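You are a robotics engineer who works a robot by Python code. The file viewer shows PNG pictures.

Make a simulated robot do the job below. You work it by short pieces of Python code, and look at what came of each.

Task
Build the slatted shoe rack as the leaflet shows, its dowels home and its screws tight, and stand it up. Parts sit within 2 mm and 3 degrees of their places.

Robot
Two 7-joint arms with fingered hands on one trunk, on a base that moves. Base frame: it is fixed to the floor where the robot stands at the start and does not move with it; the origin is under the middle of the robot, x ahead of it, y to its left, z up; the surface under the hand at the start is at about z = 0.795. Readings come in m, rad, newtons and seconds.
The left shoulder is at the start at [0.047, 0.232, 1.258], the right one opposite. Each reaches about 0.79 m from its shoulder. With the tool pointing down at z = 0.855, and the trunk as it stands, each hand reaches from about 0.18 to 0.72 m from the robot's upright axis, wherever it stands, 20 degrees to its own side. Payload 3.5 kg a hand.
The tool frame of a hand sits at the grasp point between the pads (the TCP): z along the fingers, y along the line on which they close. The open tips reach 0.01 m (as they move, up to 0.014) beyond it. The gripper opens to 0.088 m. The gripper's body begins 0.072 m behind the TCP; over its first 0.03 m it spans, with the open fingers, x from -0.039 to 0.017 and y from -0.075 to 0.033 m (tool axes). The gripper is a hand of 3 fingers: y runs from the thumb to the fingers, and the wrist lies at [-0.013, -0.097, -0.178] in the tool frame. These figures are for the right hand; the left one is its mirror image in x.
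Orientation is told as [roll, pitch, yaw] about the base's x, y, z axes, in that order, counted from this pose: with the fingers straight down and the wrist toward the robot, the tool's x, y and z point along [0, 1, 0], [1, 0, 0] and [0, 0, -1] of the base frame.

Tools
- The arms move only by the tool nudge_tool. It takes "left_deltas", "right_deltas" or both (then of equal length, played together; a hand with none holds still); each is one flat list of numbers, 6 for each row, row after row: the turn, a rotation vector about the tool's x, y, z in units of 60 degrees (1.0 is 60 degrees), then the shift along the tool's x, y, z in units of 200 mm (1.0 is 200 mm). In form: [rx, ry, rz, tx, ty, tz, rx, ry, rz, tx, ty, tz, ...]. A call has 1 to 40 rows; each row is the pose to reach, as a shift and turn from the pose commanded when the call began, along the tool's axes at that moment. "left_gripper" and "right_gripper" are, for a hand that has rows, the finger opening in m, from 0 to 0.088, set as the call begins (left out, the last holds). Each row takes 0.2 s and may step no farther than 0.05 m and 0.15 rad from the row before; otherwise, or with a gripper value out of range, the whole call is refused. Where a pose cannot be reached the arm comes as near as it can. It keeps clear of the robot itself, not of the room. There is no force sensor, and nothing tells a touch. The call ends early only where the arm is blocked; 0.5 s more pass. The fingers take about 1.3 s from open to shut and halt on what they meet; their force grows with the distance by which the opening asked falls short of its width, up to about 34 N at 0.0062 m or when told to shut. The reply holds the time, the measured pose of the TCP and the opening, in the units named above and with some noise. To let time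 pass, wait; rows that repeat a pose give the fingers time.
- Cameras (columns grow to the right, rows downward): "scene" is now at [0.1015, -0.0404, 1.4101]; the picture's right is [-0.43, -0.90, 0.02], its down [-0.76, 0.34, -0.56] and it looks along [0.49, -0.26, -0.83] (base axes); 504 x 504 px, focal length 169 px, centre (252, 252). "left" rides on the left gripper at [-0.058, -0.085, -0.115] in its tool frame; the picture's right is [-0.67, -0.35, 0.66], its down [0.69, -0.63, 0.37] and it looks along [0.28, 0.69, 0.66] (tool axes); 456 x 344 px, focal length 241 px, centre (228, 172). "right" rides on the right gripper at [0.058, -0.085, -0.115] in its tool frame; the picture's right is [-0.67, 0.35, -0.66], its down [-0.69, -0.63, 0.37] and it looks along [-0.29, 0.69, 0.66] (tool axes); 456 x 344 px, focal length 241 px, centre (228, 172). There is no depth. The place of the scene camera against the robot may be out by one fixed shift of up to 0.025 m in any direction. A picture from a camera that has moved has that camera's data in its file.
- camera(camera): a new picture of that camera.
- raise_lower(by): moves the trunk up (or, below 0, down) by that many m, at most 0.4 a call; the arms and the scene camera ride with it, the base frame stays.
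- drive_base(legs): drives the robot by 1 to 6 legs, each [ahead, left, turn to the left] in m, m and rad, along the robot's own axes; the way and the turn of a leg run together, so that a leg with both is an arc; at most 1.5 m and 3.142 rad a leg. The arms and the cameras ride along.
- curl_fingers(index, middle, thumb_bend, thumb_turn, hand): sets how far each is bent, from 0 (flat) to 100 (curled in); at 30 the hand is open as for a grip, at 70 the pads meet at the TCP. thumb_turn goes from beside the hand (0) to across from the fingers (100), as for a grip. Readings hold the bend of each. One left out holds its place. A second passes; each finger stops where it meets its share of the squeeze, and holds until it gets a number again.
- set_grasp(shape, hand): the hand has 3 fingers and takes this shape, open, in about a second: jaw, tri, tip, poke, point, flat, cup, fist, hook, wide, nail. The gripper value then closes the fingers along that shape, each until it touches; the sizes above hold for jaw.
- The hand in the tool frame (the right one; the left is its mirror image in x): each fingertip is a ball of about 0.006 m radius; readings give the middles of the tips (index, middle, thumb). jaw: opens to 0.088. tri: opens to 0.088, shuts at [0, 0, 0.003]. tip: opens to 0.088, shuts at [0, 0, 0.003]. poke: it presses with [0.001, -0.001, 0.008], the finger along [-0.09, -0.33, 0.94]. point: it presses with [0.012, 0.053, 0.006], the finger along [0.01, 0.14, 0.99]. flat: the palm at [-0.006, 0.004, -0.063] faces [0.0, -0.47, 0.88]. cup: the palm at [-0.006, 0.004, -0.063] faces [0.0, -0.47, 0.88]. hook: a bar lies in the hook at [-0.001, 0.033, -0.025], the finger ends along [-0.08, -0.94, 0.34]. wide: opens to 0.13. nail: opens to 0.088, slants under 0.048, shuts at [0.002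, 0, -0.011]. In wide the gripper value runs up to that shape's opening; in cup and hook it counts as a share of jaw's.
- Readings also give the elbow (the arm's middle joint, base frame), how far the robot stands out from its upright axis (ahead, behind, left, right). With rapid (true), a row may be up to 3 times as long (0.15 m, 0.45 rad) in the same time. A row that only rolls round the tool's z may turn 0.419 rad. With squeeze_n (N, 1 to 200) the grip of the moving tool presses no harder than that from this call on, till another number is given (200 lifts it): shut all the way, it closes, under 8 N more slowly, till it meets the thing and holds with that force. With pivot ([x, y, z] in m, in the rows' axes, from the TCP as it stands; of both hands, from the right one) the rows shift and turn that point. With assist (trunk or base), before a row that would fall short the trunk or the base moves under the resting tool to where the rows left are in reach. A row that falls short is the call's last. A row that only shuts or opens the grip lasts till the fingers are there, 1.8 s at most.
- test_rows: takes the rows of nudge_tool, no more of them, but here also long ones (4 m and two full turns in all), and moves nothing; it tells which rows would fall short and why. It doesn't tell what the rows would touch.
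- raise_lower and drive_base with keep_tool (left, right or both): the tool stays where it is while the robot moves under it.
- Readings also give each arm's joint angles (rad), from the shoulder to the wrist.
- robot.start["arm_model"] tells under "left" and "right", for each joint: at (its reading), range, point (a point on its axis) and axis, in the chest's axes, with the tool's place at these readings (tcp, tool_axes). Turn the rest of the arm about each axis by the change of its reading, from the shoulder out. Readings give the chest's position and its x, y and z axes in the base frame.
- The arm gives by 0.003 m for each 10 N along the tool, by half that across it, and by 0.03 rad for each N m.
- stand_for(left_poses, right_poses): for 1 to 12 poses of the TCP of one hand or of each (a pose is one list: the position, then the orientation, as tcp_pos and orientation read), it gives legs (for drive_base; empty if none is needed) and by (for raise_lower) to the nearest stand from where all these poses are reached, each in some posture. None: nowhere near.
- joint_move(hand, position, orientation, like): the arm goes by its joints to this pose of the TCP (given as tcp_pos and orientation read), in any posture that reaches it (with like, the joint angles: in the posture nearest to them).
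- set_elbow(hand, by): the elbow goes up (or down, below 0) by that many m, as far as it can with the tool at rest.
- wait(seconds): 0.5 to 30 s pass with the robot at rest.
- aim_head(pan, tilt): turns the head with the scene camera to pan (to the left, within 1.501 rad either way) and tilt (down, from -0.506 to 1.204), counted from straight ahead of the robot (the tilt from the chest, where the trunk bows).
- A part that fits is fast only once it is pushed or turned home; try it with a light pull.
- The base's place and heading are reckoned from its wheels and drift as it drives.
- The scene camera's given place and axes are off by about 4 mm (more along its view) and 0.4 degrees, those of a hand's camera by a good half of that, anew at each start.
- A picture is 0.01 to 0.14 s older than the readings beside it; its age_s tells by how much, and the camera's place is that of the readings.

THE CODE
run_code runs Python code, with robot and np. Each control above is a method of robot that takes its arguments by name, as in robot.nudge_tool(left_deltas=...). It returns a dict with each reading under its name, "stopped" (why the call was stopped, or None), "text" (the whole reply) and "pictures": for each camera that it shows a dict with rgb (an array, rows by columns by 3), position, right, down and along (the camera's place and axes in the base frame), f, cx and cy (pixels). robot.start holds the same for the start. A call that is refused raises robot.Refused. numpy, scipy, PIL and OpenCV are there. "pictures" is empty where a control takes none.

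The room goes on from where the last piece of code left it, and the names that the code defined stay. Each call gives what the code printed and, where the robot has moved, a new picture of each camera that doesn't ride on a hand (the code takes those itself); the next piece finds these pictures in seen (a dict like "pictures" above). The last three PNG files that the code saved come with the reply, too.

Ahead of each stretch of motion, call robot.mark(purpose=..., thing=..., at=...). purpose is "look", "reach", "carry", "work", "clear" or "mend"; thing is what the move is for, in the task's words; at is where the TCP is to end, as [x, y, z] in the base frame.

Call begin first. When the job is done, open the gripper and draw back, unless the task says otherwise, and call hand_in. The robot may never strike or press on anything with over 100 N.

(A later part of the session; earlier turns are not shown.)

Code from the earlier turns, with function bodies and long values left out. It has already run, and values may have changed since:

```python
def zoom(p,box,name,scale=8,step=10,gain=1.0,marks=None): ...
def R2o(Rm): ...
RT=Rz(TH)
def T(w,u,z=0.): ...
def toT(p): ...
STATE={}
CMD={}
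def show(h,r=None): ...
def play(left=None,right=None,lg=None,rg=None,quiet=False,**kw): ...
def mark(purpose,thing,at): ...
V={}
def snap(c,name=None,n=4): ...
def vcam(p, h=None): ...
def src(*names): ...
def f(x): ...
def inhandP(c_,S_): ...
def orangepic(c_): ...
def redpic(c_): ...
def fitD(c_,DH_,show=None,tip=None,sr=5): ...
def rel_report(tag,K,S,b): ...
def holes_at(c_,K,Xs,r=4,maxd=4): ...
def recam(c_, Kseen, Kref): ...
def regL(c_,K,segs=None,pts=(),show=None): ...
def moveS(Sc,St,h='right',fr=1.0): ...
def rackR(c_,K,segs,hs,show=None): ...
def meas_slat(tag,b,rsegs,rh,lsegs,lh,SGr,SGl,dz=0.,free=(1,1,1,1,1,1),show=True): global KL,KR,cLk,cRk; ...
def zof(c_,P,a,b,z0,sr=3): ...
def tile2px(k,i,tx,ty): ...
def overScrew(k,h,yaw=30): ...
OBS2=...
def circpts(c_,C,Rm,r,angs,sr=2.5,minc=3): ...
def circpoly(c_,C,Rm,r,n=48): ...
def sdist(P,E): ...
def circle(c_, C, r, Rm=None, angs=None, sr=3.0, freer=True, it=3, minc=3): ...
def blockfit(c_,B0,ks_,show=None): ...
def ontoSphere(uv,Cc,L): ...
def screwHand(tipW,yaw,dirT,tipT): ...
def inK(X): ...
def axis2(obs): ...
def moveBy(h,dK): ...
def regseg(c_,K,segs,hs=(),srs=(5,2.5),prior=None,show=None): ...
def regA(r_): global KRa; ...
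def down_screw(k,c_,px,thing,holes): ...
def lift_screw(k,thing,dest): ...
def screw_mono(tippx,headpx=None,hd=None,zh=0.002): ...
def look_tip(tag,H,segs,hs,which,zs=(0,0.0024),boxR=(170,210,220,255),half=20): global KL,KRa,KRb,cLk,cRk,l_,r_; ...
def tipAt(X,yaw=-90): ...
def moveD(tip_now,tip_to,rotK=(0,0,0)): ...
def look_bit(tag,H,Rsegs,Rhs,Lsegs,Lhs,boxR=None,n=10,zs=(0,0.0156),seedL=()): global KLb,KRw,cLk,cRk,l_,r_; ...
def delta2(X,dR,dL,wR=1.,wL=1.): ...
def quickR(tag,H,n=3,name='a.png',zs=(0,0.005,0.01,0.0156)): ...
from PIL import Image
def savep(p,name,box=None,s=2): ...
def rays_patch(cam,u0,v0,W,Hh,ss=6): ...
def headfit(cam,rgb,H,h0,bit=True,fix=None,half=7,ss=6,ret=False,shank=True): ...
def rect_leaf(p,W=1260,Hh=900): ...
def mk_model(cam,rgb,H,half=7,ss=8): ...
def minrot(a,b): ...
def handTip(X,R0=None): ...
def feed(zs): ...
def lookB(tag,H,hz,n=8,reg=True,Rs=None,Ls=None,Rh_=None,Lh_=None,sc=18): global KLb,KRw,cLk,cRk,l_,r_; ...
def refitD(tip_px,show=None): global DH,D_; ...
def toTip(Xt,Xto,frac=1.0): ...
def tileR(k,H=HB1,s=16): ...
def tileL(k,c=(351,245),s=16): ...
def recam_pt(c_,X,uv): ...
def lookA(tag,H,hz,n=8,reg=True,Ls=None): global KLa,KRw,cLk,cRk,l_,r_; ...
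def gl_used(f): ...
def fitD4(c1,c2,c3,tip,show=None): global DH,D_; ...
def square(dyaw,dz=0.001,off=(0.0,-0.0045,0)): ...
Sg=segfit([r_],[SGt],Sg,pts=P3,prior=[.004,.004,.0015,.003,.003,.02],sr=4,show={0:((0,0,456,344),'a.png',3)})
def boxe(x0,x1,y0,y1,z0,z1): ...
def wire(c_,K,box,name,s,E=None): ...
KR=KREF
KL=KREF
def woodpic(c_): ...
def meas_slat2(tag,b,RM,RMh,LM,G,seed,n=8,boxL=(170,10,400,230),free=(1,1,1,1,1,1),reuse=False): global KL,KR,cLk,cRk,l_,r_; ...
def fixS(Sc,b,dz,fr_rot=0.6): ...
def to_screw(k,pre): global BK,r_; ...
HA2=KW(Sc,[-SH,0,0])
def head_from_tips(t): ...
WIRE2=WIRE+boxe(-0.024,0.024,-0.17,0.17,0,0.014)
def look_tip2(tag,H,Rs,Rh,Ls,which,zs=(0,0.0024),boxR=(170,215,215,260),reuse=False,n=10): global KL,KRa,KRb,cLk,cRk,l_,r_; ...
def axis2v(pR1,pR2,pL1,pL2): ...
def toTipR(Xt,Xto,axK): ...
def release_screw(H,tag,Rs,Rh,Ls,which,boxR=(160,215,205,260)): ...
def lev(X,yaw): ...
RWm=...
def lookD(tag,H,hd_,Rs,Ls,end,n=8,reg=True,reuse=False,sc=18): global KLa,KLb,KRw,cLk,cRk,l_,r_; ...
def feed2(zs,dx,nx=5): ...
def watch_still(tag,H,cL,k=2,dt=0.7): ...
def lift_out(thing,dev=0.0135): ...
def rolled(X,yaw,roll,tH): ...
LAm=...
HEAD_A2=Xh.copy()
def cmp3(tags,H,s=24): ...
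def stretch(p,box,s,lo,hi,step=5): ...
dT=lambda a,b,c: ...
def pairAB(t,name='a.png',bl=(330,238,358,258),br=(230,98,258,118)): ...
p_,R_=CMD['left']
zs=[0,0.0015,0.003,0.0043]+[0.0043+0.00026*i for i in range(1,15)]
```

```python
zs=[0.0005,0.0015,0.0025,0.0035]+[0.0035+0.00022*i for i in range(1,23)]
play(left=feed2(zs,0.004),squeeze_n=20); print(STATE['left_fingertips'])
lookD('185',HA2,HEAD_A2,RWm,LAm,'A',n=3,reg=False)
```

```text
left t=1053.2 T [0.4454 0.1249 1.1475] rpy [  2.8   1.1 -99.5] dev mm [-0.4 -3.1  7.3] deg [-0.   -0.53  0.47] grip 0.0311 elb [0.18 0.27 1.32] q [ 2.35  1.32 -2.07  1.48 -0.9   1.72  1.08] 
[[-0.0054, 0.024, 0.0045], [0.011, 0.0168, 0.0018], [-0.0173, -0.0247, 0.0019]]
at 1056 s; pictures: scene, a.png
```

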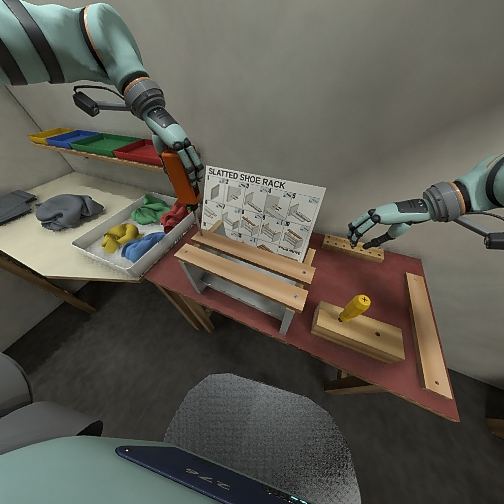

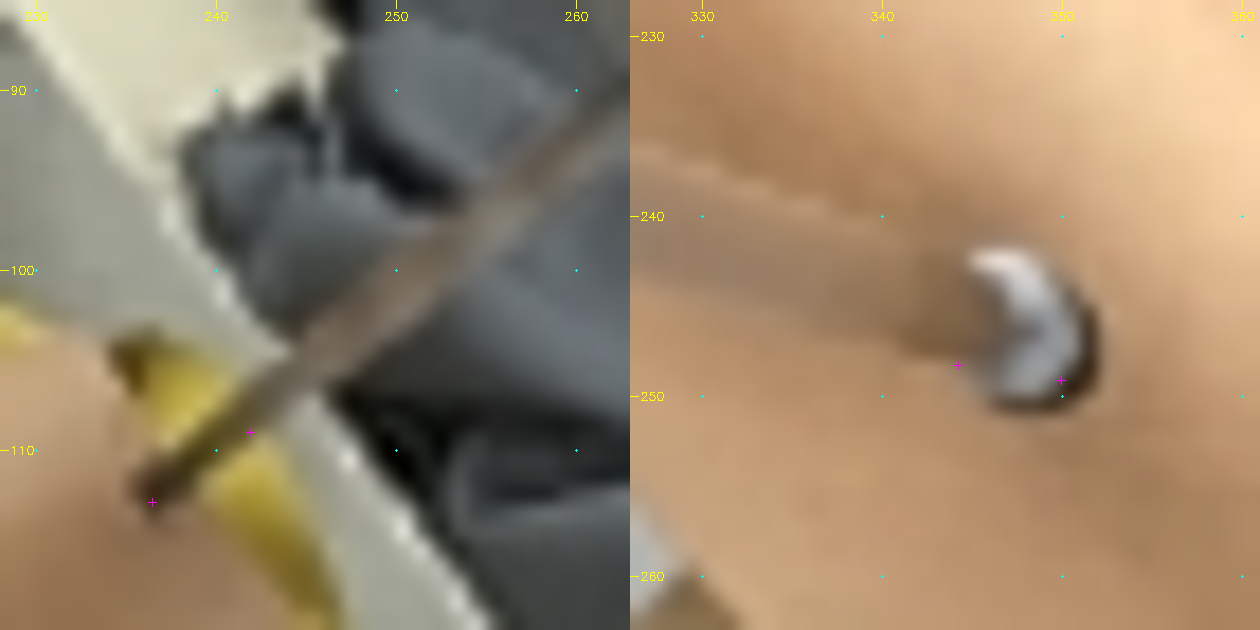

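```python
zs=[0.0005,0.0012,0.002]+[0.002+0.0004*i for i in range(1,20)]
play(left=feed2(zs,0.0015),squeeze_n=23); print(STATE['left_fingertips'])
watch_still('186',HA2,(349,246))
```

```text
left t=1060.3 T [0.4462 0.1246 1.1411] rpy [  2.9   1.2 -99.1] dev mm [-1.1 -3.1 10.5] deg [ 0.11 -0.61  0.92] grip 0.0316 elb [0.18 0.28 1.32] q [ 2.34  1.32 -2.06  1.49 -0.89  1.69  1.1 ] 
[[-0.0054, 0.024, 0.0045], [0.0093, 0.0169, 0.0022], [-0.0173, -0.0247, 0.0019]]
left t=1061.2 T [0.4469 0.126  1.1414] rpy [  3.    1.1 -99.1] dev mm [-0.4 -1.7 10.8] deg [-0.03 -0.7   0.92] grip 0.0316 elb [0.18 0.27 1.32] q [ 2.34  1.32 -2.06  1.49 -0.89  1.69  1.1 ] 
left t=1062.1 T [0.4469 0.1261 1.1413] rpy [  3.    1.1 -99.1] dev mm [-0.4 -1.6 10.7] deg [-0.03 -0.7   0.86] grip 0.0316 elb [0.18 0.27 1.32] q [ 2.34  1.32 -2.06  1.49 -0.89  1.7   1.09]
at 1062 s; pictures: scene, a.png
```

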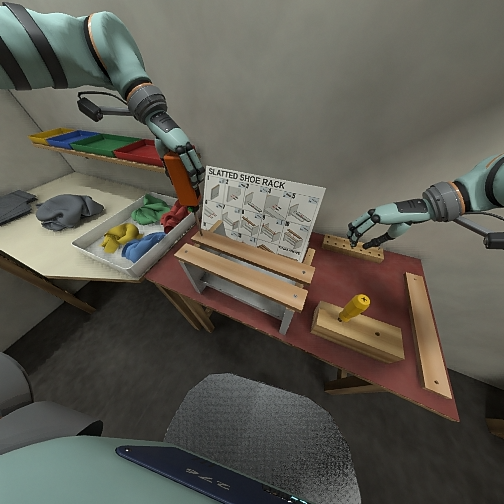

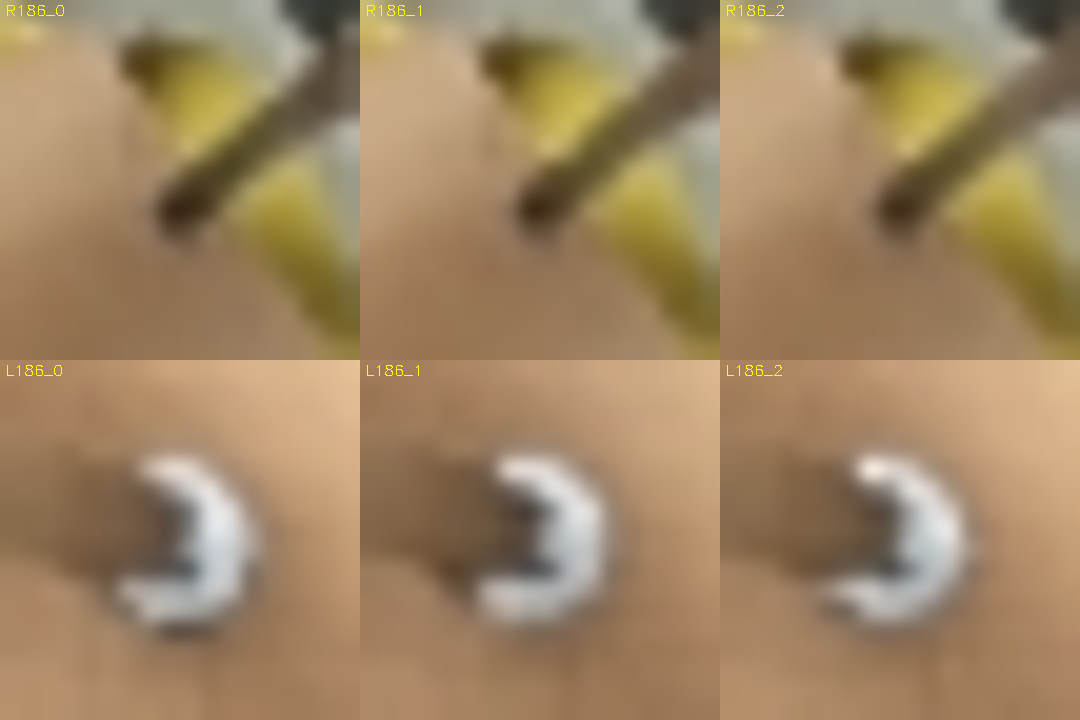

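```python
play(left=feed([0.001,0.002,0.003,0.003,0.003]),squeeze_n=23); print(STATE['left_fingertips'])
watch_still('187',HA2,(349,246))
```

```text
left t=1063.3 T [0.4464 0.1252 1.1411] rpy [  3.    1.2 -98.9] dev mm [-0.9 -2.5 13.5] deg [ 0.09 -0.72  1.15] grip 0.0319 elb [0.18 0.27 1.32] q [ 2.34  1.32 -2.06  1.5  -0.89  1.68  1.1 ] 
[[-0.0054, 0.024, 0.0045], [0.0093, 0.0169, 0.0022], [-0.0173, -0.0247, 0.0019]]
left t=1064.1 T [0.4465 0.1253 1.141 ] rpy [  3.    1.2 -98.8] dev mm [-0.8 -2.4 13.4] deg [ 0.09 -0.72  1.21] grip 0.0319 elb [0.18 0.27 1.32] q [ 2.34  1.32 -2.06  1.5  -0.89  1.68  1.1 ] 
left t=1064.8 T [0.4466 0.1252 1.1409] rpy [  3.    1.2 -98.8] dev mm [-0.7 -2.5 13.3] deg [ 0.09 -0.72  1.21] grip 0.0321 elb [0.18 0.27 1.32] q [ 2.34  1.32 -2.06  1.5  -0.89  1.68  1.1 ]
at 1065 s; pictures: scene, a.png
```

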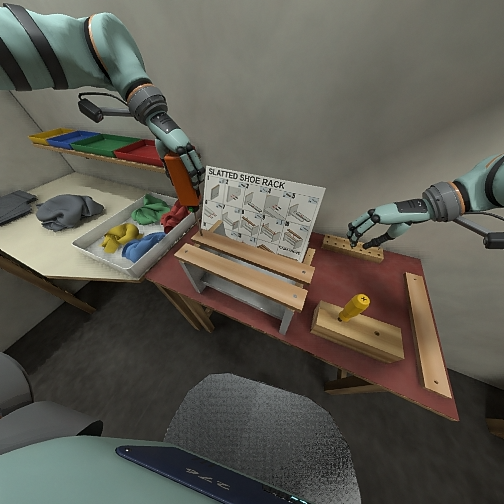

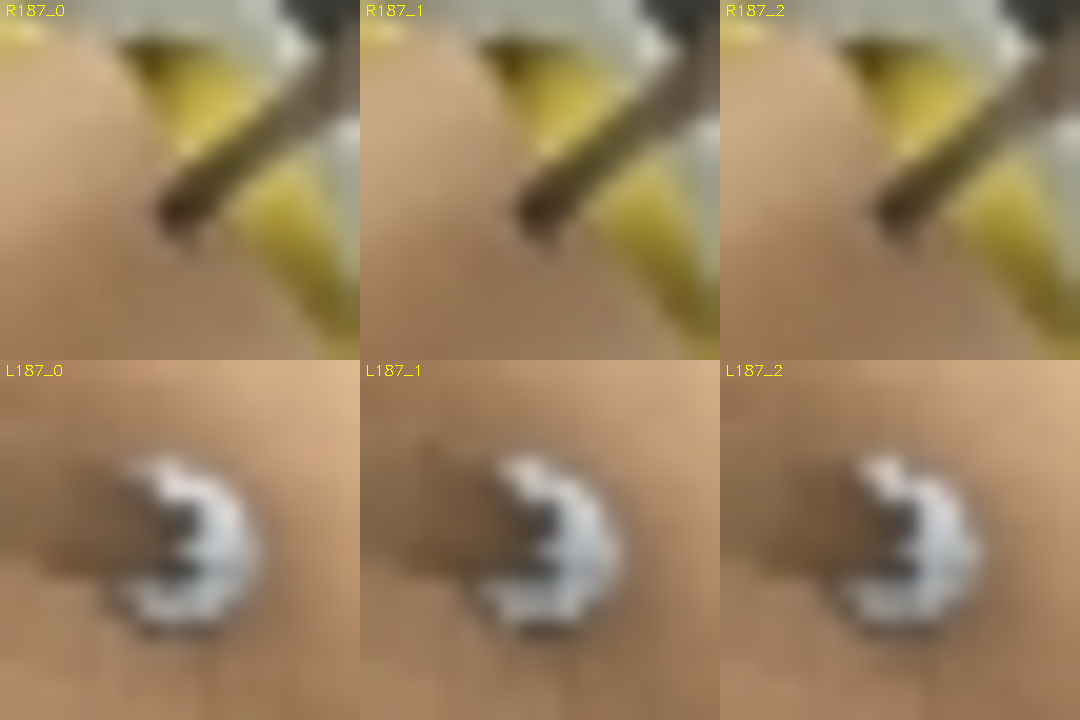

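```python
lift_out('middle slat screw at side A')
pl=snap('left','L188',n=6); pr=snap('right','R188',n=6); l_=vcam(pl); r_=vcam(pr)
zoom(pl,(200,140,456,344),'a.png',scale=5,gain=1.3,step=20); zoom(pr,(0,0,456,344),'b.png',scale=3,step=20)
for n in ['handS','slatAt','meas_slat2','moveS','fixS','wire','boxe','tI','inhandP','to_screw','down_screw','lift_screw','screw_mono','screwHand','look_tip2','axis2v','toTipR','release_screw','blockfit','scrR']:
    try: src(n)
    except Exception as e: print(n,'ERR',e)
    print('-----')
```

```text
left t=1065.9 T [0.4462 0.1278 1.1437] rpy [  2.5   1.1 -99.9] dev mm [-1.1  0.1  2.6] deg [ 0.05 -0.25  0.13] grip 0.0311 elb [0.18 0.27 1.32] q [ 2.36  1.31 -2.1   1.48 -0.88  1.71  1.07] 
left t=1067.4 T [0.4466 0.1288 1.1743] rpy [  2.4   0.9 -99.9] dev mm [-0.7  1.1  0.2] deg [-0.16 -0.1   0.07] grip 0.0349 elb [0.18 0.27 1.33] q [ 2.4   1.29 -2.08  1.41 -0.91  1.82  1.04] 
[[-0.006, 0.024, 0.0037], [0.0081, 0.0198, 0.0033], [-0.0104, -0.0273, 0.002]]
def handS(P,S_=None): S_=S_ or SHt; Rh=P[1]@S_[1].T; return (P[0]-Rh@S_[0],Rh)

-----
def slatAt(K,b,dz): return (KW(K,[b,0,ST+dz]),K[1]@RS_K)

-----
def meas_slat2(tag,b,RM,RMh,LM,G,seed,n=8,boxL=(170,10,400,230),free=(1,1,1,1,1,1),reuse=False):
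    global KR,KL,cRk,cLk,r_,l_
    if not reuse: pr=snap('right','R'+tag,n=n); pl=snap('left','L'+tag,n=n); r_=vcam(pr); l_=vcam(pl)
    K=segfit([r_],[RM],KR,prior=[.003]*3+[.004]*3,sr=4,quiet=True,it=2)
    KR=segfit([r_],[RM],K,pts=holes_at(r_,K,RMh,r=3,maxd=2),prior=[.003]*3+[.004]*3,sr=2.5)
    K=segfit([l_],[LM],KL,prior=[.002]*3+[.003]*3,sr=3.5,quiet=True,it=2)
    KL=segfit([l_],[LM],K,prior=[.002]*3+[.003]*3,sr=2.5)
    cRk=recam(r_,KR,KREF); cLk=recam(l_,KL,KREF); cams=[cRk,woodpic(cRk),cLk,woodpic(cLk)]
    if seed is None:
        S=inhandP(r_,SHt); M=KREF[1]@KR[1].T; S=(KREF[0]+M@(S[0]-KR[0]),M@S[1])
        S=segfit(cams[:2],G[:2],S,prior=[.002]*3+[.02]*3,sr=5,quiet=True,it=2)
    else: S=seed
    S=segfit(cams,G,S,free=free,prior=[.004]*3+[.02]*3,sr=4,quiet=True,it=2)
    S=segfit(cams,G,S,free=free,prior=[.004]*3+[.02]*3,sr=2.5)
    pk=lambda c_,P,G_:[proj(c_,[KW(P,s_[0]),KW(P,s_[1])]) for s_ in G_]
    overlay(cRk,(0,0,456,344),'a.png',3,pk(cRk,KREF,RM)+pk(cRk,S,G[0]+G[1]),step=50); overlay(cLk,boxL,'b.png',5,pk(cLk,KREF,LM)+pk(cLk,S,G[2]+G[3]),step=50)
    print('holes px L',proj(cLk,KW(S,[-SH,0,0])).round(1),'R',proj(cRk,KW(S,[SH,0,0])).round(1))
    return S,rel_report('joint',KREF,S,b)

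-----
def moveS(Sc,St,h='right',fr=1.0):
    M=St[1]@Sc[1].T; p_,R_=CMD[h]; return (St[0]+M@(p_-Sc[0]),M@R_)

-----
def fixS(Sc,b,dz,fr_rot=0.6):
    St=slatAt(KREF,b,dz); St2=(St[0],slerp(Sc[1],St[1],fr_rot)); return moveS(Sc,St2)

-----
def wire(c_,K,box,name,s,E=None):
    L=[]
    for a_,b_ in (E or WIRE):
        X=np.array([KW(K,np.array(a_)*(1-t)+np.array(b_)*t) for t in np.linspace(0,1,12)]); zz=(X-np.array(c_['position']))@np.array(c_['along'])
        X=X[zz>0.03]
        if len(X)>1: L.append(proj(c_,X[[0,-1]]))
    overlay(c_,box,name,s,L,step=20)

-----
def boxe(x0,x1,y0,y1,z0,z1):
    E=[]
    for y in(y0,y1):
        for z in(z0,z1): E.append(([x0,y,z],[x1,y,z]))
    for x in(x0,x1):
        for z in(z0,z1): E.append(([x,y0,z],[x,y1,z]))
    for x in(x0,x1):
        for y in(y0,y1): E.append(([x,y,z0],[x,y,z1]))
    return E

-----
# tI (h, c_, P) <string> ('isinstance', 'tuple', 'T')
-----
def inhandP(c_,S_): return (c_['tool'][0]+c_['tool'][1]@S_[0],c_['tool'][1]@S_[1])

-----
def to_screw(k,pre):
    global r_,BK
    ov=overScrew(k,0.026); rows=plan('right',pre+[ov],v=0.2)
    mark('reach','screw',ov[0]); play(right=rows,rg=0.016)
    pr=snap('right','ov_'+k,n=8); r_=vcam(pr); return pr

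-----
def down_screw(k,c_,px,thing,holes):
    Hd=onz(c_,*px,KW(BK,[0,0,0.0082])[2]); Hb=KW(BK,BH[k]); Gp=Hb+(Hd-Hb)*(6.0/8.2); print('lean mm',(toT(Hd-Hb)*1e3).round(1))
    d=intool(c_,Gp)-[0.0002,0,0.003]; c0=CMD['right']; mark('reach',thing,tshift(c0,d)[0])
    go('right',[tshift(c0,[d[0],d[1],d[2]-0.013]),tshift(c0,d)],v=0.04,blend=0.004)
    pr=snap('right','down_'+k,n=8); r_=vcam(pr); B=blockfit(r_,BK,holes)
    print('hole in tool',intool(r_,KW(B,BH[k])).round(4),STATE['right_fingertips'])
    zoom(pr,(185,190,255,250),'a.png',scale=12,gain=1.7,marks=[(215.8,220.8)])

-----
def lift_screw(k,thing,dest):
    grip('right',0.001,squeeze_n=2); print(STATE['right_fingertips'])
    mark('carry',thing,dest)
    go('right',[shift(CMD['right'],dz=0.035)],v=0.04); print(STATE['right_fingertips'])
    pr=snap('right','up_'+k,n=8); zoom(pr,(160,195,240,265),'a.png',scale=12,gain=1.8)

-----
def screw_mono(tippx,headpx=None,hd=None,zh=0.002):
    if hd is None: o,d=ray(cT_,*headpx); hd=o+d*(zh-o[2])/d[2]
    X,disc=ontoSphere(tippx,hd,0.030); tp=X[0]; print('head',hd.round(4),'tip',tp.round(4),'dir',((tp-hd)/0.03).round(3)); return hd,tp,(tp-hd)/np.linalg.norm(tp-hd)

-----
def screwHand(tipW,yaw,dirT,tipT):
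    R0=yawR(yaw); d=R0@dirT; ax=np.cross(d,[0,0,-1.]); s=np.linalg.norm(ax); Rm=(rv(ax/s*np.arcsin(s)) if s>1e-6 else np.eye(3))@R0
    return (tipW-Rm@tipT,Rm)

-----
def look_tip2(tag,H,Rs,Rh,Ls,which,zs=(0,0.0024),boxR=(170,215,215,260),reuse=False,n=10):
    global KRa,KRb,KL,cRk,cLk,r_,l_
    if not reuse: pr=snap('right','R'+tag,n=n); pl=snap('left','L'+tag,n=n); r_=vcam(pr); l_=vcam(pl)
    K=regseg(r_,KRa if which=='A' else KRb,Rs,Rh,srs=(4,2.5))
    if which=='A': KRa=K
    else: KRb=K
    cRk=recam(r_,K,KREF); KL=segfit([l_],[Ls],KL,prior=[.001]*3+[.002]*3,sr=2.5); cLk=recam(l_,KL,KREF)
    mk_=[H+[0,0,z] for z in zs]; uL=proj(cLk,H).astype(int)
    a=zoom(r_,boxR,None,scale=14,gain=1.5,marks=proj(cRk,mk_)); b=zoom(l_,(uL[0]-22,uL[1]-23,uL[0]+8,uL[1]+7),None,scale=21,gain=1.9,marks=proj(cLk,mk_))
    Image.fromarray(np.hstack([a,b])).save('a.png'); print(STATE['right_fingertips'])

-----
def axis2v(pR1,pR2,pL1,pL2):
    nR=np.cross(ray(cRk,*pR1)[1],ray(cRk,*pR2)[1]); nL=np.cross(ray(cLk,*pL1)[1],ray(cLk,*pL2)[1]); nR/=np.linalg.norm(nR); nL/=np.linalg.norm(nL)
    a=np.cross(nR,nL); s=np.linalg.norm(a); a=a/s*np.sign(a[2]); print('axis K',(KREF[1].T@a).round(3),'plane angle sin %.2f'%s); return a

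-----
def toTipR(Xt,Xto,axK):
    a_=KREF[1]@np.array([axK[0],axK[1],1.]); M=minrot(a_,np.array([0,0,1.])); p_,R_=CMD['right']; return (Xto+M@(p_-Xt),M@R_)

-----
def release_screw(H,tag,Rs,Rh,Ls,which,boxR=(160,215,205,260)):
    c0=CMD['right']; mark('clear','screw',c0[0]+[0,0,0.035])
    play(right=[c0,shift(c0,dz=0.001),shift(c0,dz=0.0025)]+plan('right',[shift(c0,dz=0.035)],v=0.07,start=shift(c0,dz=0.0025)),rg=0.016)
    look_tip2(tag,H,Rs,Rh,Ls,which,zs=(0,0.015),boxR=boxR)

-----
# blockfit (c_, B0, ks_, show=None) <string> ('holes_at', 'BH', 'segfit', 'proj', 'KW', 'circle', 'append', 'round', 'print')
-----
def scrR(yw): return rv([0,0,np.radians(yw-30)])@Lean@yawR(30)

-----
at 1067 s; pictures: scene, a.png, b.png
```

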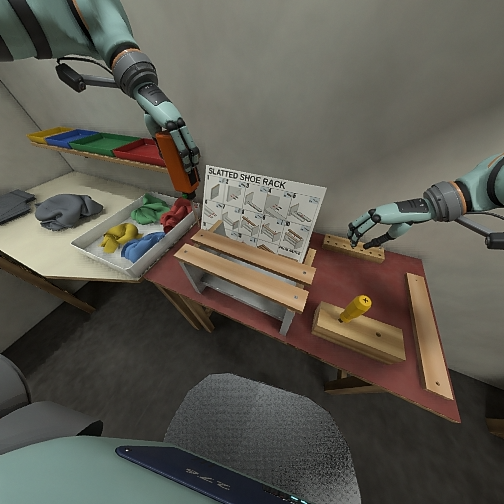

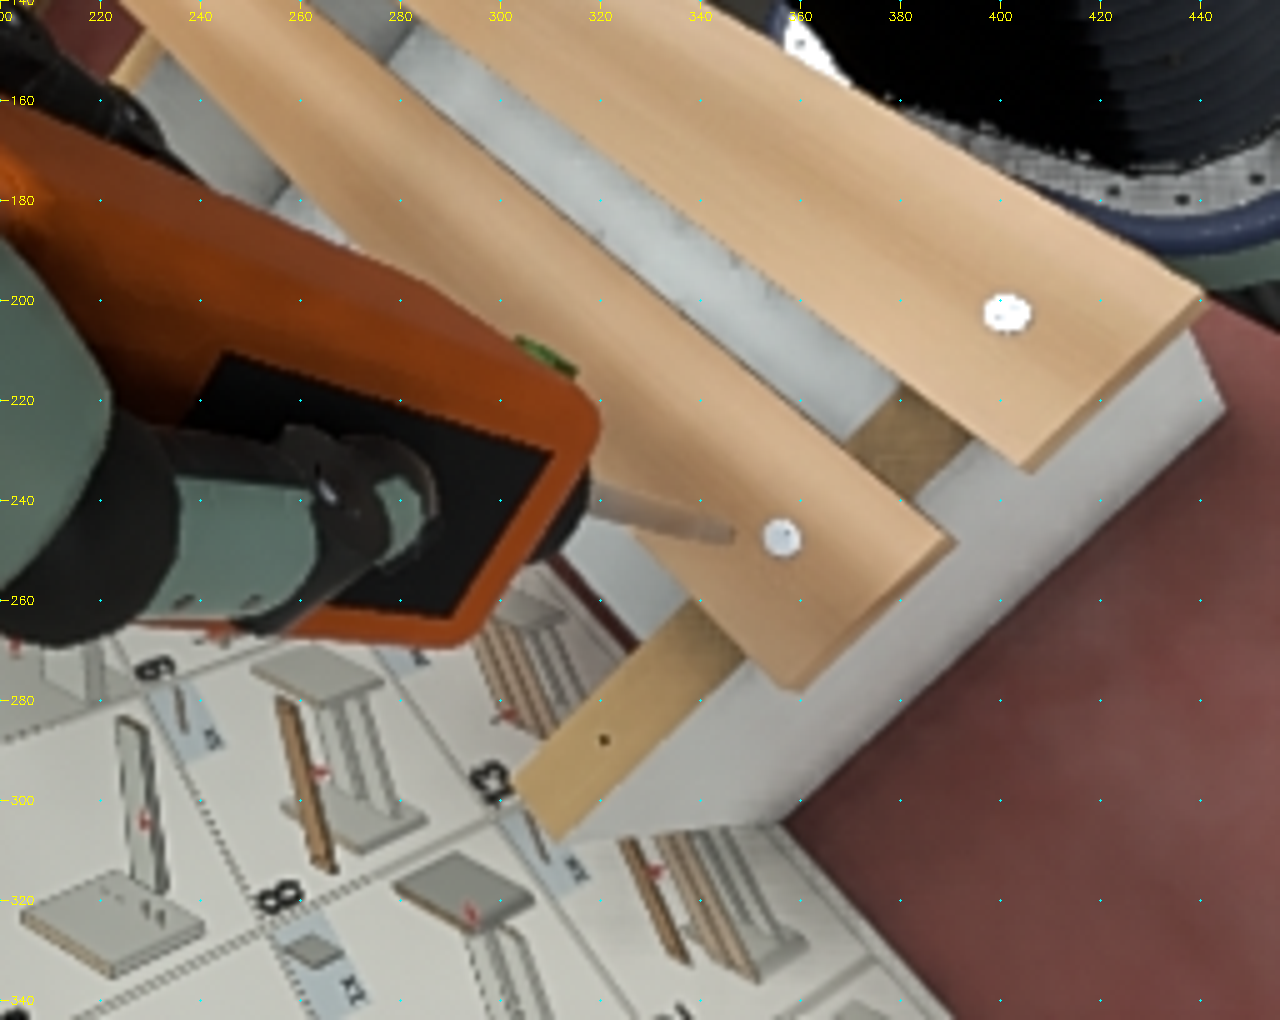

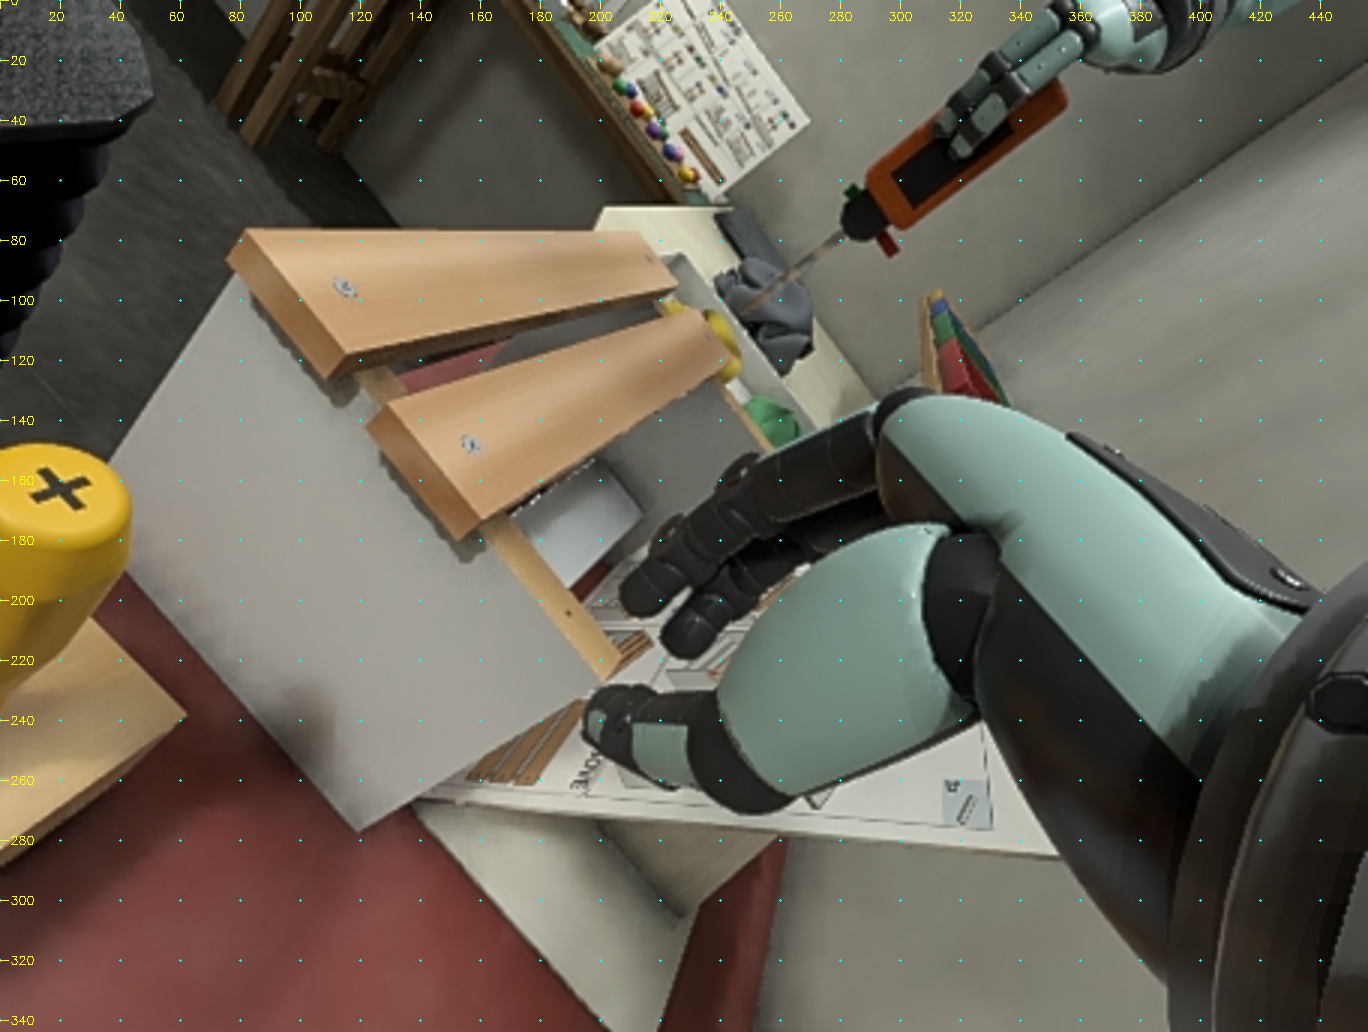

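```python
np.set_printoptions(suppress=True,precision=4)
for n in ['RM','RMh','LM','LM2','GS','SGt','SGH','RA2','RB2','RWm','LAm','LBm','SHt','ST','SH','RS_K','tipH','BH','BK']:
    print(n,'=',globals().get(n)); print()
print(toT(Sg[0]), (RT.T@Sg[1]).round(3))
print(len(WIRE2))
```

```text
RM = [([0.055, 0.158, 0], [0.09, 0.158, 0], 8), ([0.062, 0.14, 0], [0.09, 0.14, 0], 8), ([0.095, 0.143, 0], [0.095, 0.155, 0], 5), ([0.095, 0.14, -0.005], [0.095, 0.14, -0.035], 6), ([-0.044, 0.07, 0.014], [-0.044, -0.04, 0.014]), ([0.017, 0.11, -0.1303], [0.017, -0.1, -0.1303]), ([0.062, -0.158, 0], [0.085, -0.158, 0], 5)]

RMh = [[0.068, 0.149, 0], [0.068, -0.149, 0]]

LM = [([-0.092, -0.15, 0.014], [-0.092, 0.16, 0.014]), ([-0.044, -0.04, 0.014], [-0.044, 0.13, 0.014]), ([-0.088, 0.17, 0.014], [-0.048, 0.17, 0.014], 8), ([-0.095, 0.158, -0.02], [-0.095, 0.158, -0.16]), ([-0.09, 0.158, -0.17], [0.0, 0.158, -0.17]), ([0.095, -0.14, -0.02], [0.095, -0.14, -0.11], 8), ([-0.088, 0.17, 0.0], [-0.05, 0.17, 0.0], 6)]

LM2 = [([-0.092, -0.15, 0.014], [-0.092, 0.16, 0.014]), ([-0.044, -0.04, 0.014], [-0.044, 0.13, 0.014]), ([-0.088, 0.17, 0.014], [-0.048, 0.17, 0.014], 8), ([-0.095, 0.158, -0.02], [-0.095, 0.158, -0.16]), ([-0.09, 0.158, -0.17], [0.0, 0.158, -0.17]), ([-0.088, 0.17, 0.0], [-0.05, 0.17, 0.0], 6)]

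GS = [[([0.115, 0.024, 0], [0.165, 0.024, 0], 6), ([-0.1, -0.024, 0], [-0.02, -0.024, 0]), ([0.06, -0.024, 0], [0.1, -0.024, 0], 5), ([0.17, 0.02, 0], [0.17, 0.005, 0], 5), ([-0.09, -0.024, -0.014], [-0.02, -0.024, -0.014], 8), ([0.05, -0.024, -0.014], [0.1, -0.024, -0.014], 5)], [([-0.11, 0.024, 0], [-0.03, 0.024, 0])], [([-0.16, -0.024, 0], [-0.04, -0.024, 0]), ([0.04, 0.024, 0], [0.11, 0.024, 0], 6), ([-0.17, -0.02, 0], [-0.17, 0.02, 0], 8)], [([-0.16, 0.024, 0], [-0.04, 0.024, 0])]]

SGt = [([-0.16, 0.024, 0], [-0.02, 0.024, 0]), ([0.11, 0.024, 0], [0.165, 0.024, 0], 6), ([-0.11, -0.024, 0], [-0.01, -0.024, 0]), ([0.06, -0.024, 0], [0.09, -0.024, 0], 5), ([0.17, 0.02, 0], [0.17, 0.005, 0], 5)]

SGH = [([-0.12, 0.024, 0], [-0.03, 0.024, 0]), ([0.115, 0.024, 0], [0.165, 0.024, 0], 6), ([-0.1, -0.024, 0], [-0.02, -0.024, 0]), ([0.06, -0.024, 0], [0.1, -0.024, 0], 5), ([0.17, 0.02, 0], [0.17, 0.005, 0], 5), ([-0.09, -0.024, -0.014], [-0.02, -0.024, -0.014], 8), ([0.05, -0.024, -0.014], [0.1, -0.024, -0.014], 5)]

RA2 = [([-0.092, 0.165, 0.014], [-0.092, 0.1, 0.014]), ([-0.044, 0.165, 0.014], [-0.044, 0.1, 0.014]), ([-0.088, 0.17, 0.014], [-0.048, 0.17, 0.014]), ([0.04, 0.14, 0], [0.09, 0.14, 0]), ([0.095, 0.143, 0], [0.095, 0.155, 0], 5), ([0.095, 0.14, -0.01], [0.095, 0.14, -0.09]), ([-0.034, 0.158, 0], [-0.027, 0.158, 0], 4)]

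RB2 = [([-0.092, -0.16, 0.014], [-0.092, 0.1, 0.014]), ([-0.044, -0.13, 0.014], [-0.044, 0.1, 0.014]), ([-0.088, -0.17, 0.014], [-0.048, -0.17, 0.014]), ([0.035, -0.158, 0], [0.06, -0.158, 0], 8), ([0.04, -0.14, 0], [0.07, -0.14, 0], 8), ([-0.095, -0.158, -0.02], [-0.095, -0.158, -0.07], 8)]

RWm = [([-0.092, -0.16, 0.014], [-0.092, 0.1, 0.014]), ([-0.088, -0.17, 0.014], [-0.048, -0.17, 0.014]), ([0.035, -0.158, 0], [0.09, -0.158, 0]), ([0.035, -0.14, 0], [0.06, -0.14, 0], 8), ([-0.095, -0.158, -0.02], [-0.095, -0.158, -0.13]), ([0.0, -0.158, -0.17], [0.09, -0.158, -0.17]), ([0.095, -0.158, -0.04], [0.095, -0.158, -0.16]), ([0.035, 0.14, 0], [0.085, 0.14, 0], 6)]

LAm = [([0.03, 0.158, 0], [0.09, 0.158, 0]), ([0.03, 0.14, 0], [0.09, 0.14, 0]), ([0.095, 0.142, 0], [0.095, 0.156, 0], 5), ([-0.05, 0.158, -0.17], [0.09, 0.158, -0.17]), ([-0.092, 0.1, 0.014], [-0.092, 0.165, 0.014]), ([-0.044, 0.06, 0.014], [-0.044, 0.135, 0.014]), ([-0.088, 0.17, 0.014], [-0.048, 0.17, 0.014])]

LBm = [([0.03, -0.158, 0], [0.09, -0.158, 0]), ([0.03, -0.14, 0], [0.09, -0.14, 0]), ([0.095, -0.156, 0], [0.095, -0.142, 0], 5), ([0.095, -0.14, -0.01], [0.095, -0.14, -0.15]), ([-0.092, -0.165, 0.014], [-0.092, -0.11, 0.014]), ([-0.044, -0.135, 0.014], [-0.044, -0.08, 0.014]), ([-0.088, -0.17, 0.014], [-0.048, -0.17, 0.014])]

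SHt = (array([ 0.006 , -0.0017, -0.0028]), array([[-0.9998, -0.0003,  0.0211],
       [-0.0005,  1.    , -0.0061],
       [-0.021 , -0.0061, -0.9998]]))

ST = 0.014

SH = 0.149

RS_K = [[ 0.  1.  0.]
 [-1.  0.  0.]
 [ 0.  0.  1.]]

tipH = [-0.0005 -0.0039  0.1669]

BH = {'d1': array([ 0., -0.,  0.]), 'd2': array([ 0.  , -0.03,  0.  ]), 'd3': array([ 0.  , -0.06,  0.  ]), 'd4': array([ 0.  , -0.09,  0.  ]), 'd5': array([ 0.  , -0.12,  0.  ]), 'd6': array([ 0.  , -0.15,  0.  ]), 'd7': array([ 0.  , -0.18,  0.  ]), 'd8': array([0.03, 0.  , 0.  ]), 's1': array([ 0.03, -0.03,  0.  ]), 's2': array([ 0.03, -0.06,  0.  ]), 's3': array([ 0.03, -0.09,  0.  ]), 's4': array([ 0.03, -0.12,  0.  ]), 's5': array([ 0.03, -0.15,  0.  ]), 's6': array([ 0.03, -0.18,  0.  ])}

BK = (array([ 0.6235, -0.4259,  0.8225]), array([[ 0.9557,  0.2944,  0.    ],
       [-0.2944,  0.9557,  0.    ],
       [ 0.    ,  0.    ,  1.    ]]))

[ 0.5307 -0.5161  0.8234] [[ 1.     0.002  0.001]
 [-0.002  1.    -0.001]
 [-0.001  0.001  1.   ]]
72
at 1067 s; pictures: none, as the robot has not moved
```

```python
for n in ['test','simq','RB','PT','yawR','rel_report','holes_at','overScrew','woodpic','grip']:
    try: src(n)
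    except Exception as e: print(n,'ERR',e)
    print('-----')
print(OBS2)
ps=snap('scene','S188',n=4)
S0=(T(0.514,-0.515,0.8095),RT)
E=boxe(-0.17,0.17,-0.024,0.024,-0.014,0)
wire(ps,S0,(380,250,480,420),'a.png',7,E=E)
show('left'); show('right')
```

```text
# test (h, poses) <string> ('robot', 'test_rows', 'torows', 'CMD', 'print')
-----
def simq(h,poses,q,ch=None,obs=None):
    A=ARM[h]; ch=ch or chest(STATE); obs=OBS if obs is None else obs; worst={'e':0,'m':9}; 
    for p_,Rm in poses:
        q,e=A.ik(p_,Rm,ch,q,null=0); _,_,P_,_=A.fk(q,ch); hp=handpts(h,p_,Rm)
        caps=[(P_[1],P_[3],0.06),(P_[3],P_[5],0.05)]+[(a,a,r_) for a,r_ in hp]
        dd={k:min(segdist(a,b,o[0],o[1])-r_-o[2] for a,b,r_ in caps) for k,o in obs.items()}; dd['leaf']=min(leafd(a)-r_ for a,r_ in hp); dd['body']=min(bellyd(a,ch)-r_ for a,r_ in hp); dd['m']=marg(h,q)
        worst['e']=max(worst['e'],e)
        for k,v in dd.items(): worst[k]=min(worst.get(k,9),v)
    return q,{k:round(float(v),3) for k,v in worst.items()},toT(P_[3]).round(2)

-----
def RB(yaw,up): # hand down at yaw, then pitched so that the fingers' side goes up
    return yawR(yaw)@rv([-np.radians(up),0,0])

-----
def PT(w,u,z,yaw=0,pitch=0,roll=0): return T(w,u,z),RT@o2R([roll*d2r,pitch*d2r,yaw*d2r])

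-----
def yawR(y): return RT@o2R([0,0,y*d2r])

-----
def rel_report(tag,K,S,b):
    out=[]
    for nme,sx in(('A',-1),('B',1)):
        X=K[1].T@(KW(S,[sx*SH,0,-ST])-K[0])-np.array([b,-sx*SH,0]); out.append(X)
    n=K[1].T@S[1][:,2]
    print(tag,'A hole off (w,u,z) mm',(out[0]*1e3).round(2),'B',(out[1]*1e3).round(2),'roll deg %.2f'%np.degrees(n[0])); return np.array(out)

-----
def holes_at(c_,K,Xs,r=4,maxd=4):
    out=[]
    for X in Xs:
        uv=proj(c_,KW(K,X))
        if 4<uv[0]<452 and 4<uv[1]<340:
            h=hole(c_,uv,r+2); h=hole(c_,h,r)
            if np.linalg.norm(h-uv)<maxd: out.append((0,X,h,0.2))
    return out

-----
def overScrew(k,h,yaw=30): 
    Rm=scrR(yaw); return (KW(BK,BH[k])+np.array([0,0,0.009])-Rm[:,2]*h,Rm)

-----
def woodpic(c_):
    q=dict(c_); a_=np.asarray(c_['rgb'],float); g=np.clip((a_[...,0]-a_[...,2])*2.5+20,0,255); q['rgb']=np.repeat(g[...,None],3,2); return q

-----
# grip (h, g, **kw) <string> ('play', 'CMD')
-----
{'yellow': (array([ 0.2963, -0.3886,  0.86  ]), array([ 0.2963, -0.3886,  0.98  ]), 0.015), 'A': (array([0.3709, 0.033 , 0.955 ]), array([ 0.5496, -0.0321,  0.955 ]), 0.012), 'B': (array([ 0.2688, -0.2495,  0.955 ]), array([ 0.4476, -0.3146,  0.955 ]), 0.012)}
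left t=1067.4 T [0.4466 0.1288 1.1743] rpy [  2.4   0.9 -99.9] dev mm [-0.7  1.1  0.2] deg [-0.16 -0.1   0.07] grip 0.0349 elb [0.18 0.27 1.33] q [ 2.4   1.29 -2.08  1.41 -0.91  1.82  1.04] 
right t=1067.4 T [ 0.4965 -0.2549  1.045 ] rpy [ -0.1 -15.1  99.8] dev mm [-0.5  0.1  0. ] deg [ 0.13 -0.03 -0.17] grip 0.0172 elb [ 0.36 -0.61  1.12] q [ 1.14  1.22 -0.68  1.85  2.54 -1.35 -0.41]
at 1067 s; pictures: a.png
```

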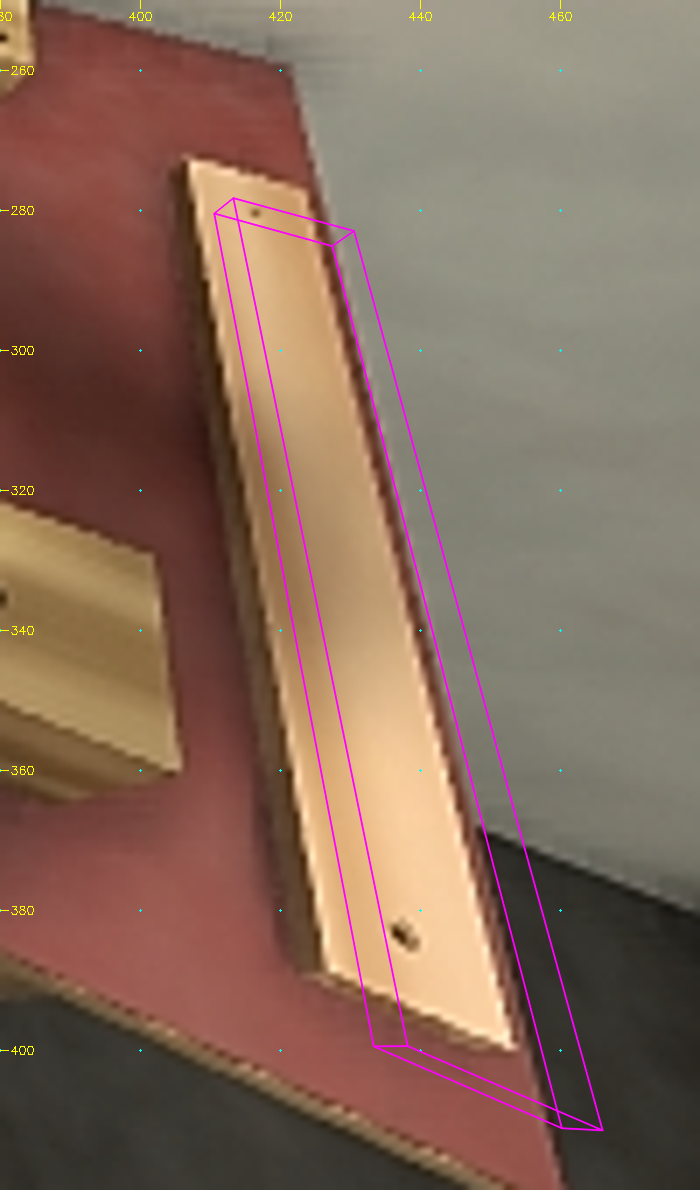

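```python
ks=[k for k in V if 'tcp' in V[k]]
for k in ks[-150:]:
    p=V[k]; 
    if k[-2:] in ('_0','_1','_2','_3'): continue
    print(k,p['cam'],toT(p['tcp'][0]).round(3),np.degrees(R2o(RT.T@p['tcp'][1])).round(0))
```

```text
L126 left [0.375 0.134 1.145] [  2.   0. -90.]
R127 right [ 0.429 -0.249  1.047] [  0. -15. 100.]
L127 left [0.377 0.133 1.146] [  2.   0. -90.]
L128 left [0.379 0.133 1.146] [  2.   0. -76.]
R129 right [ 0.428 -0.249  1.044] [  0. -15. 100.]
L129 left [ 0.358 -0.167  1.16 ] [  3.   0. -90.]
R130 right [ 0.428 -0.249  1.044] [  0. -15. 100.]
L130 left [ 0.359 -0.163  1.156] [  7.   1. -90.]
R131 right [ 0.428 -0.249  1.044] [  0. -15. 100.]
L131 left [ 0.363 -0.164  1.151] [  7.   1. -90.]
L132 left [ 0.361 -0.164  1.146] [  7.   1. -89.]
R133 right [ 0.429 -0.248  1.047] [  0. -15. 100.]
L134 left [ 0.364 -0.161  1.148] [  4.   1. -58.]
R134 right [ 0.43  -0.249  1.046] [  0. -15. 100.]
L137 left [ 0.363 -0.162  1.164] [  4.   1. -58.]
R137 right [ 0.43  -0.25   1.046] [  0. -15. 100.]
R138 right [ 0.428 -0.248  1.046] [  0. -15. 100.]
L138 left [0.372 0.132 1.155] [  6.   1. -95.]
R139 right [ 0.428 -0.248  1.046] [  0. -15. 100.]
L139 left [0.382 0.131 1.153] [  8.   1. -95.]
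R140 right [ 0.428 -0.248  1.046] [  0. -15. 100.]
L140 left [0.383 0.132 1.147] [  8.   1. -95.]
R141 right [ 0.428 -0.248  1.046] [  0. -15. 100.]
L141 left [0.375 0.132 1.146] [  0.  -0. -77.]
L143 left [0.376 0.131 1.178] [ -0.   0. -77.]
R144 right [ 0.53  -0.514  0.873] [ 0.  0. 90.]
L144 left [0.463 0.267 1.108] [  0.  -0. -90.]
R145 right [ 0.536 -0.516  0.851] [-0.  0. 90.]
R146 right [ 0.433 -0.017  1.003] [ 1.  0. -3.]
L146 left [0.463 0.269 1.107] [  0.  -0. -90.]
R147 right [ 0.435 -0.023  0.981] [ 2.  0. -3.]
L147 left [0.463 0.269 1.107] [  0.  -0. -90.]
R148 right [ 0.435 -0.022  0.979] [ 2.  1. -3.]
L148 left [0.463 0.269 1.107] [  0.  -0. -90.]
R149 right [ 0.435 -0.02   0.976] [ 2.  0. -3.]
L149 left [0.463 0.269 1.107] [  0.  -0. -90.]
R150 right [ 0.435 -0.02   0.976] [ 2.  0. -3.]
L150 left [0.462 0.269 1.107] [  0.  -0. -90.]
R151 right [ 0.434 -0.021  1.01 ] [ 2.  0. -3.]
L151 left [0.463 0.269 1.107] [  0.  -0. -90.]
ov_s3 right [ 0.748 -0.314  0.859] [-3. -4. 30.]
down_s3 right [ 0.75  -0.314  0.835] [-3. -4. 30.]
up_s3 right [ 0.75  -0.315  0.868] [-3. -4. 30.]
R152 right [0.441 0.134 1.022] [  8. -11.  59.]
L152 left [0.463 0.268 1.107] [  0.  -0. -90.]
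R153 right [0.44  0.133 1.011] [ 8. -9. 59.]
L153 left [0.463 0.268 1.107] [  0.  -0. -90.]
R154 right [0.442 0.134 0.998] [ 8. -9. 59.]
L154 left [0.463 0.268 1.107] [  0.  -0. -90.]
R155 right [0.442 0.134 1.033] [ 8. -9. 59.]
L155 left [0.463 0.268 1.107] [  0.  -0. -90.]
ov_s4 right [ 0.747 -0.346  0.856] [-3. -4. 30.]
down_s4 right [ 0.752 -0.344  0.834] [-3. -4. 30.]
up_s4 right [ 0.749 -0.345  0.867] [-3. -4. 30.]
R156 right [ 0.424 -0.164  1.022] [  1. -25. 100.]
L156 left [0.463 0.269 1.107] [  0.  -0. -90.]
R157 right [ 0.426 -0.167  1.013] [  1. -22.  99.]
L157 left [0.463 0.269 1.107] [  0.  -0. -90.]
R158 right [ 0.425 -0.166  0.998] [  1. -22.  99.]
L158 left [0.463 0.269 1.107] [  0.  -0. -90.]
R159 right [ 0.426 -0.165  1.034] [  1. -22.  99.]
L159 left [0.463 0.269 1.107] [  0.  -0. -90.]
R160 right [ 0.495 -0.255  1.043] [  0. -15. 100.]
L160 left [ 0.442 -0.168  1.177] [   0.   -0. -105.]
R161 right [ 0.495 -0.255  1.043] [ -0. -15. 100.]
L161 left [ 0.44 -0.17  1.17] [   4.    1. -105.]
R162 right [ 0.495 -0.255  1.043] [  0. -15. 100.]
L162 left [ 0.439 -0.17   1.162] [   4.    0. -105.]
R163 right [ 0.495 -0.255  1.043] [ -0. -15. 100.]
L163 left [ 0.423 -0.168  1.171] [  12.    1. -105.]
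R164 right [ 0.495 -0.255  1.043] [ -0. -15. 100.]
L164 left [ 0.424 -0.169  1.169] [   9.    1. -105.]
R165 right [ 0.494 -0.255  1.044] [ -0. -15. 100.]
L165 left [ 0.422 -0.166  1.166] [   9.    1. -105.]
R166 right [ 0.495 -0.255  1.043] [  0. -15. 100.]
R167 right [ 0.495 -0.255  1.044] [ -0. -15. 100.]
L167 left [ 0.424 -0.168  1.158] [   9.    1. -105.]
R168 right [ 0.495 -0.255  1.044] [ -0. -15. 100.]
L168 left [ 0.424 -0.168  1.158] [   9.    1. -105.]
L169 left [ 0.423 -0.166  1.157] [   9.    1. -105.]
R170 right [ 0.495 -0.257  1.043] [ -0. -15. 100.]
L170 left [ 0.424 -0.17   1.157] [  0.   0. -75.]
R171 right [ 0.494 -0.257  1.043] [ -0. -15. 100.]
L171 left [ 0.426 -0.169  1.15 ] [  0.  -0. -75.]
R172 right [ 0.495 -0.255  1.044] [ -0. -15. 100.]
L172 left [ 0.431 -0.167  1.144] [  0.  -0. -74.]
R175 right [ 0.495 -0.255  1.045] [  0. -15. 100.]
L175 left [ 0.431 -0.167  1.174] [  0.   0. -75.]
R176 right [ 0.496 -0.253  1.044] [ -0. -15. 100.]
L176 left [0.441 0.131 1.173] [   4.   -0. -100.]
R177 right [ 0.496 -0.253  1.044] [ -0. -15. 100.]
L177 left [0.443 0.128 1.164] [   2.    1. -100.]
R178 right [ 0.495 -0.253  1.044] [ -0. -15. 100.]
L178 left [0.442 0.129 1.162] [   2.    1. -100.]
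R179 right [ 0.496 -0.255  1.044] [ -0. -15. 100.]
L179 left [0.442 0.128 1.16 ] [   3.    1. -100.]
L179b left [0.442 0.128 1.16 ] [   3.    1. -100.]
R179b right [ 0.496 -0.255  1.044] [ -0. -15. 100.]
R180 right [ 0.496 -0.255  1.045] [ -0. -15. 100.]
L180 left [0.44  0.129 1.161] [   3.    1. -100.]
R181 right [ 0.496 -0.255  1.045] [ -0. -15. 100.]
L181 left [0.44  0.13  1.163] [   3.    1. -100.]
R182 right [ 0.495 -0.254  1.045] [ -0. -15. 100.]
L182 left [0.441 0.13  1.16 ] [   3.    1. -100.]
R183 right [ 0.495 -0.254  1.045] [ -0. -15. 100.]
L183 left [0.441 0.129 1.158] [   3.    1. -100.]
R184 right [ 0.495 -0.255  1.045] [ -0. -15. 100.]
L184 left [0.441 0.128 1.154] [   3.    1. -100.]
R185 right [ 0.494 -0.255  1.045] [ -0. -15. 100.]
L185 left [0.445 0.125 1.148] [   3.    1. -100.]
L188 left [0.447 0.129 1.174] [   2.    1. -100.]
R188 right [ 0.497 -0.255  1.045] [ -0. -15. 100.]
at 1067 s; pictures: none, as the robot has not moved
```

```python
EF=boxe(0.044,0.092,-0.17,0.17,0,0.014)
wire(vcam(V['L151']),KL,(130,0,456,300),'a.png',4,E=EF)
wire(vcam(V['R149']),KR,(0,0,456,344),'b.png',3,E=EF)
```

```text
at 1067 s; pictures: a.png, b.png
```

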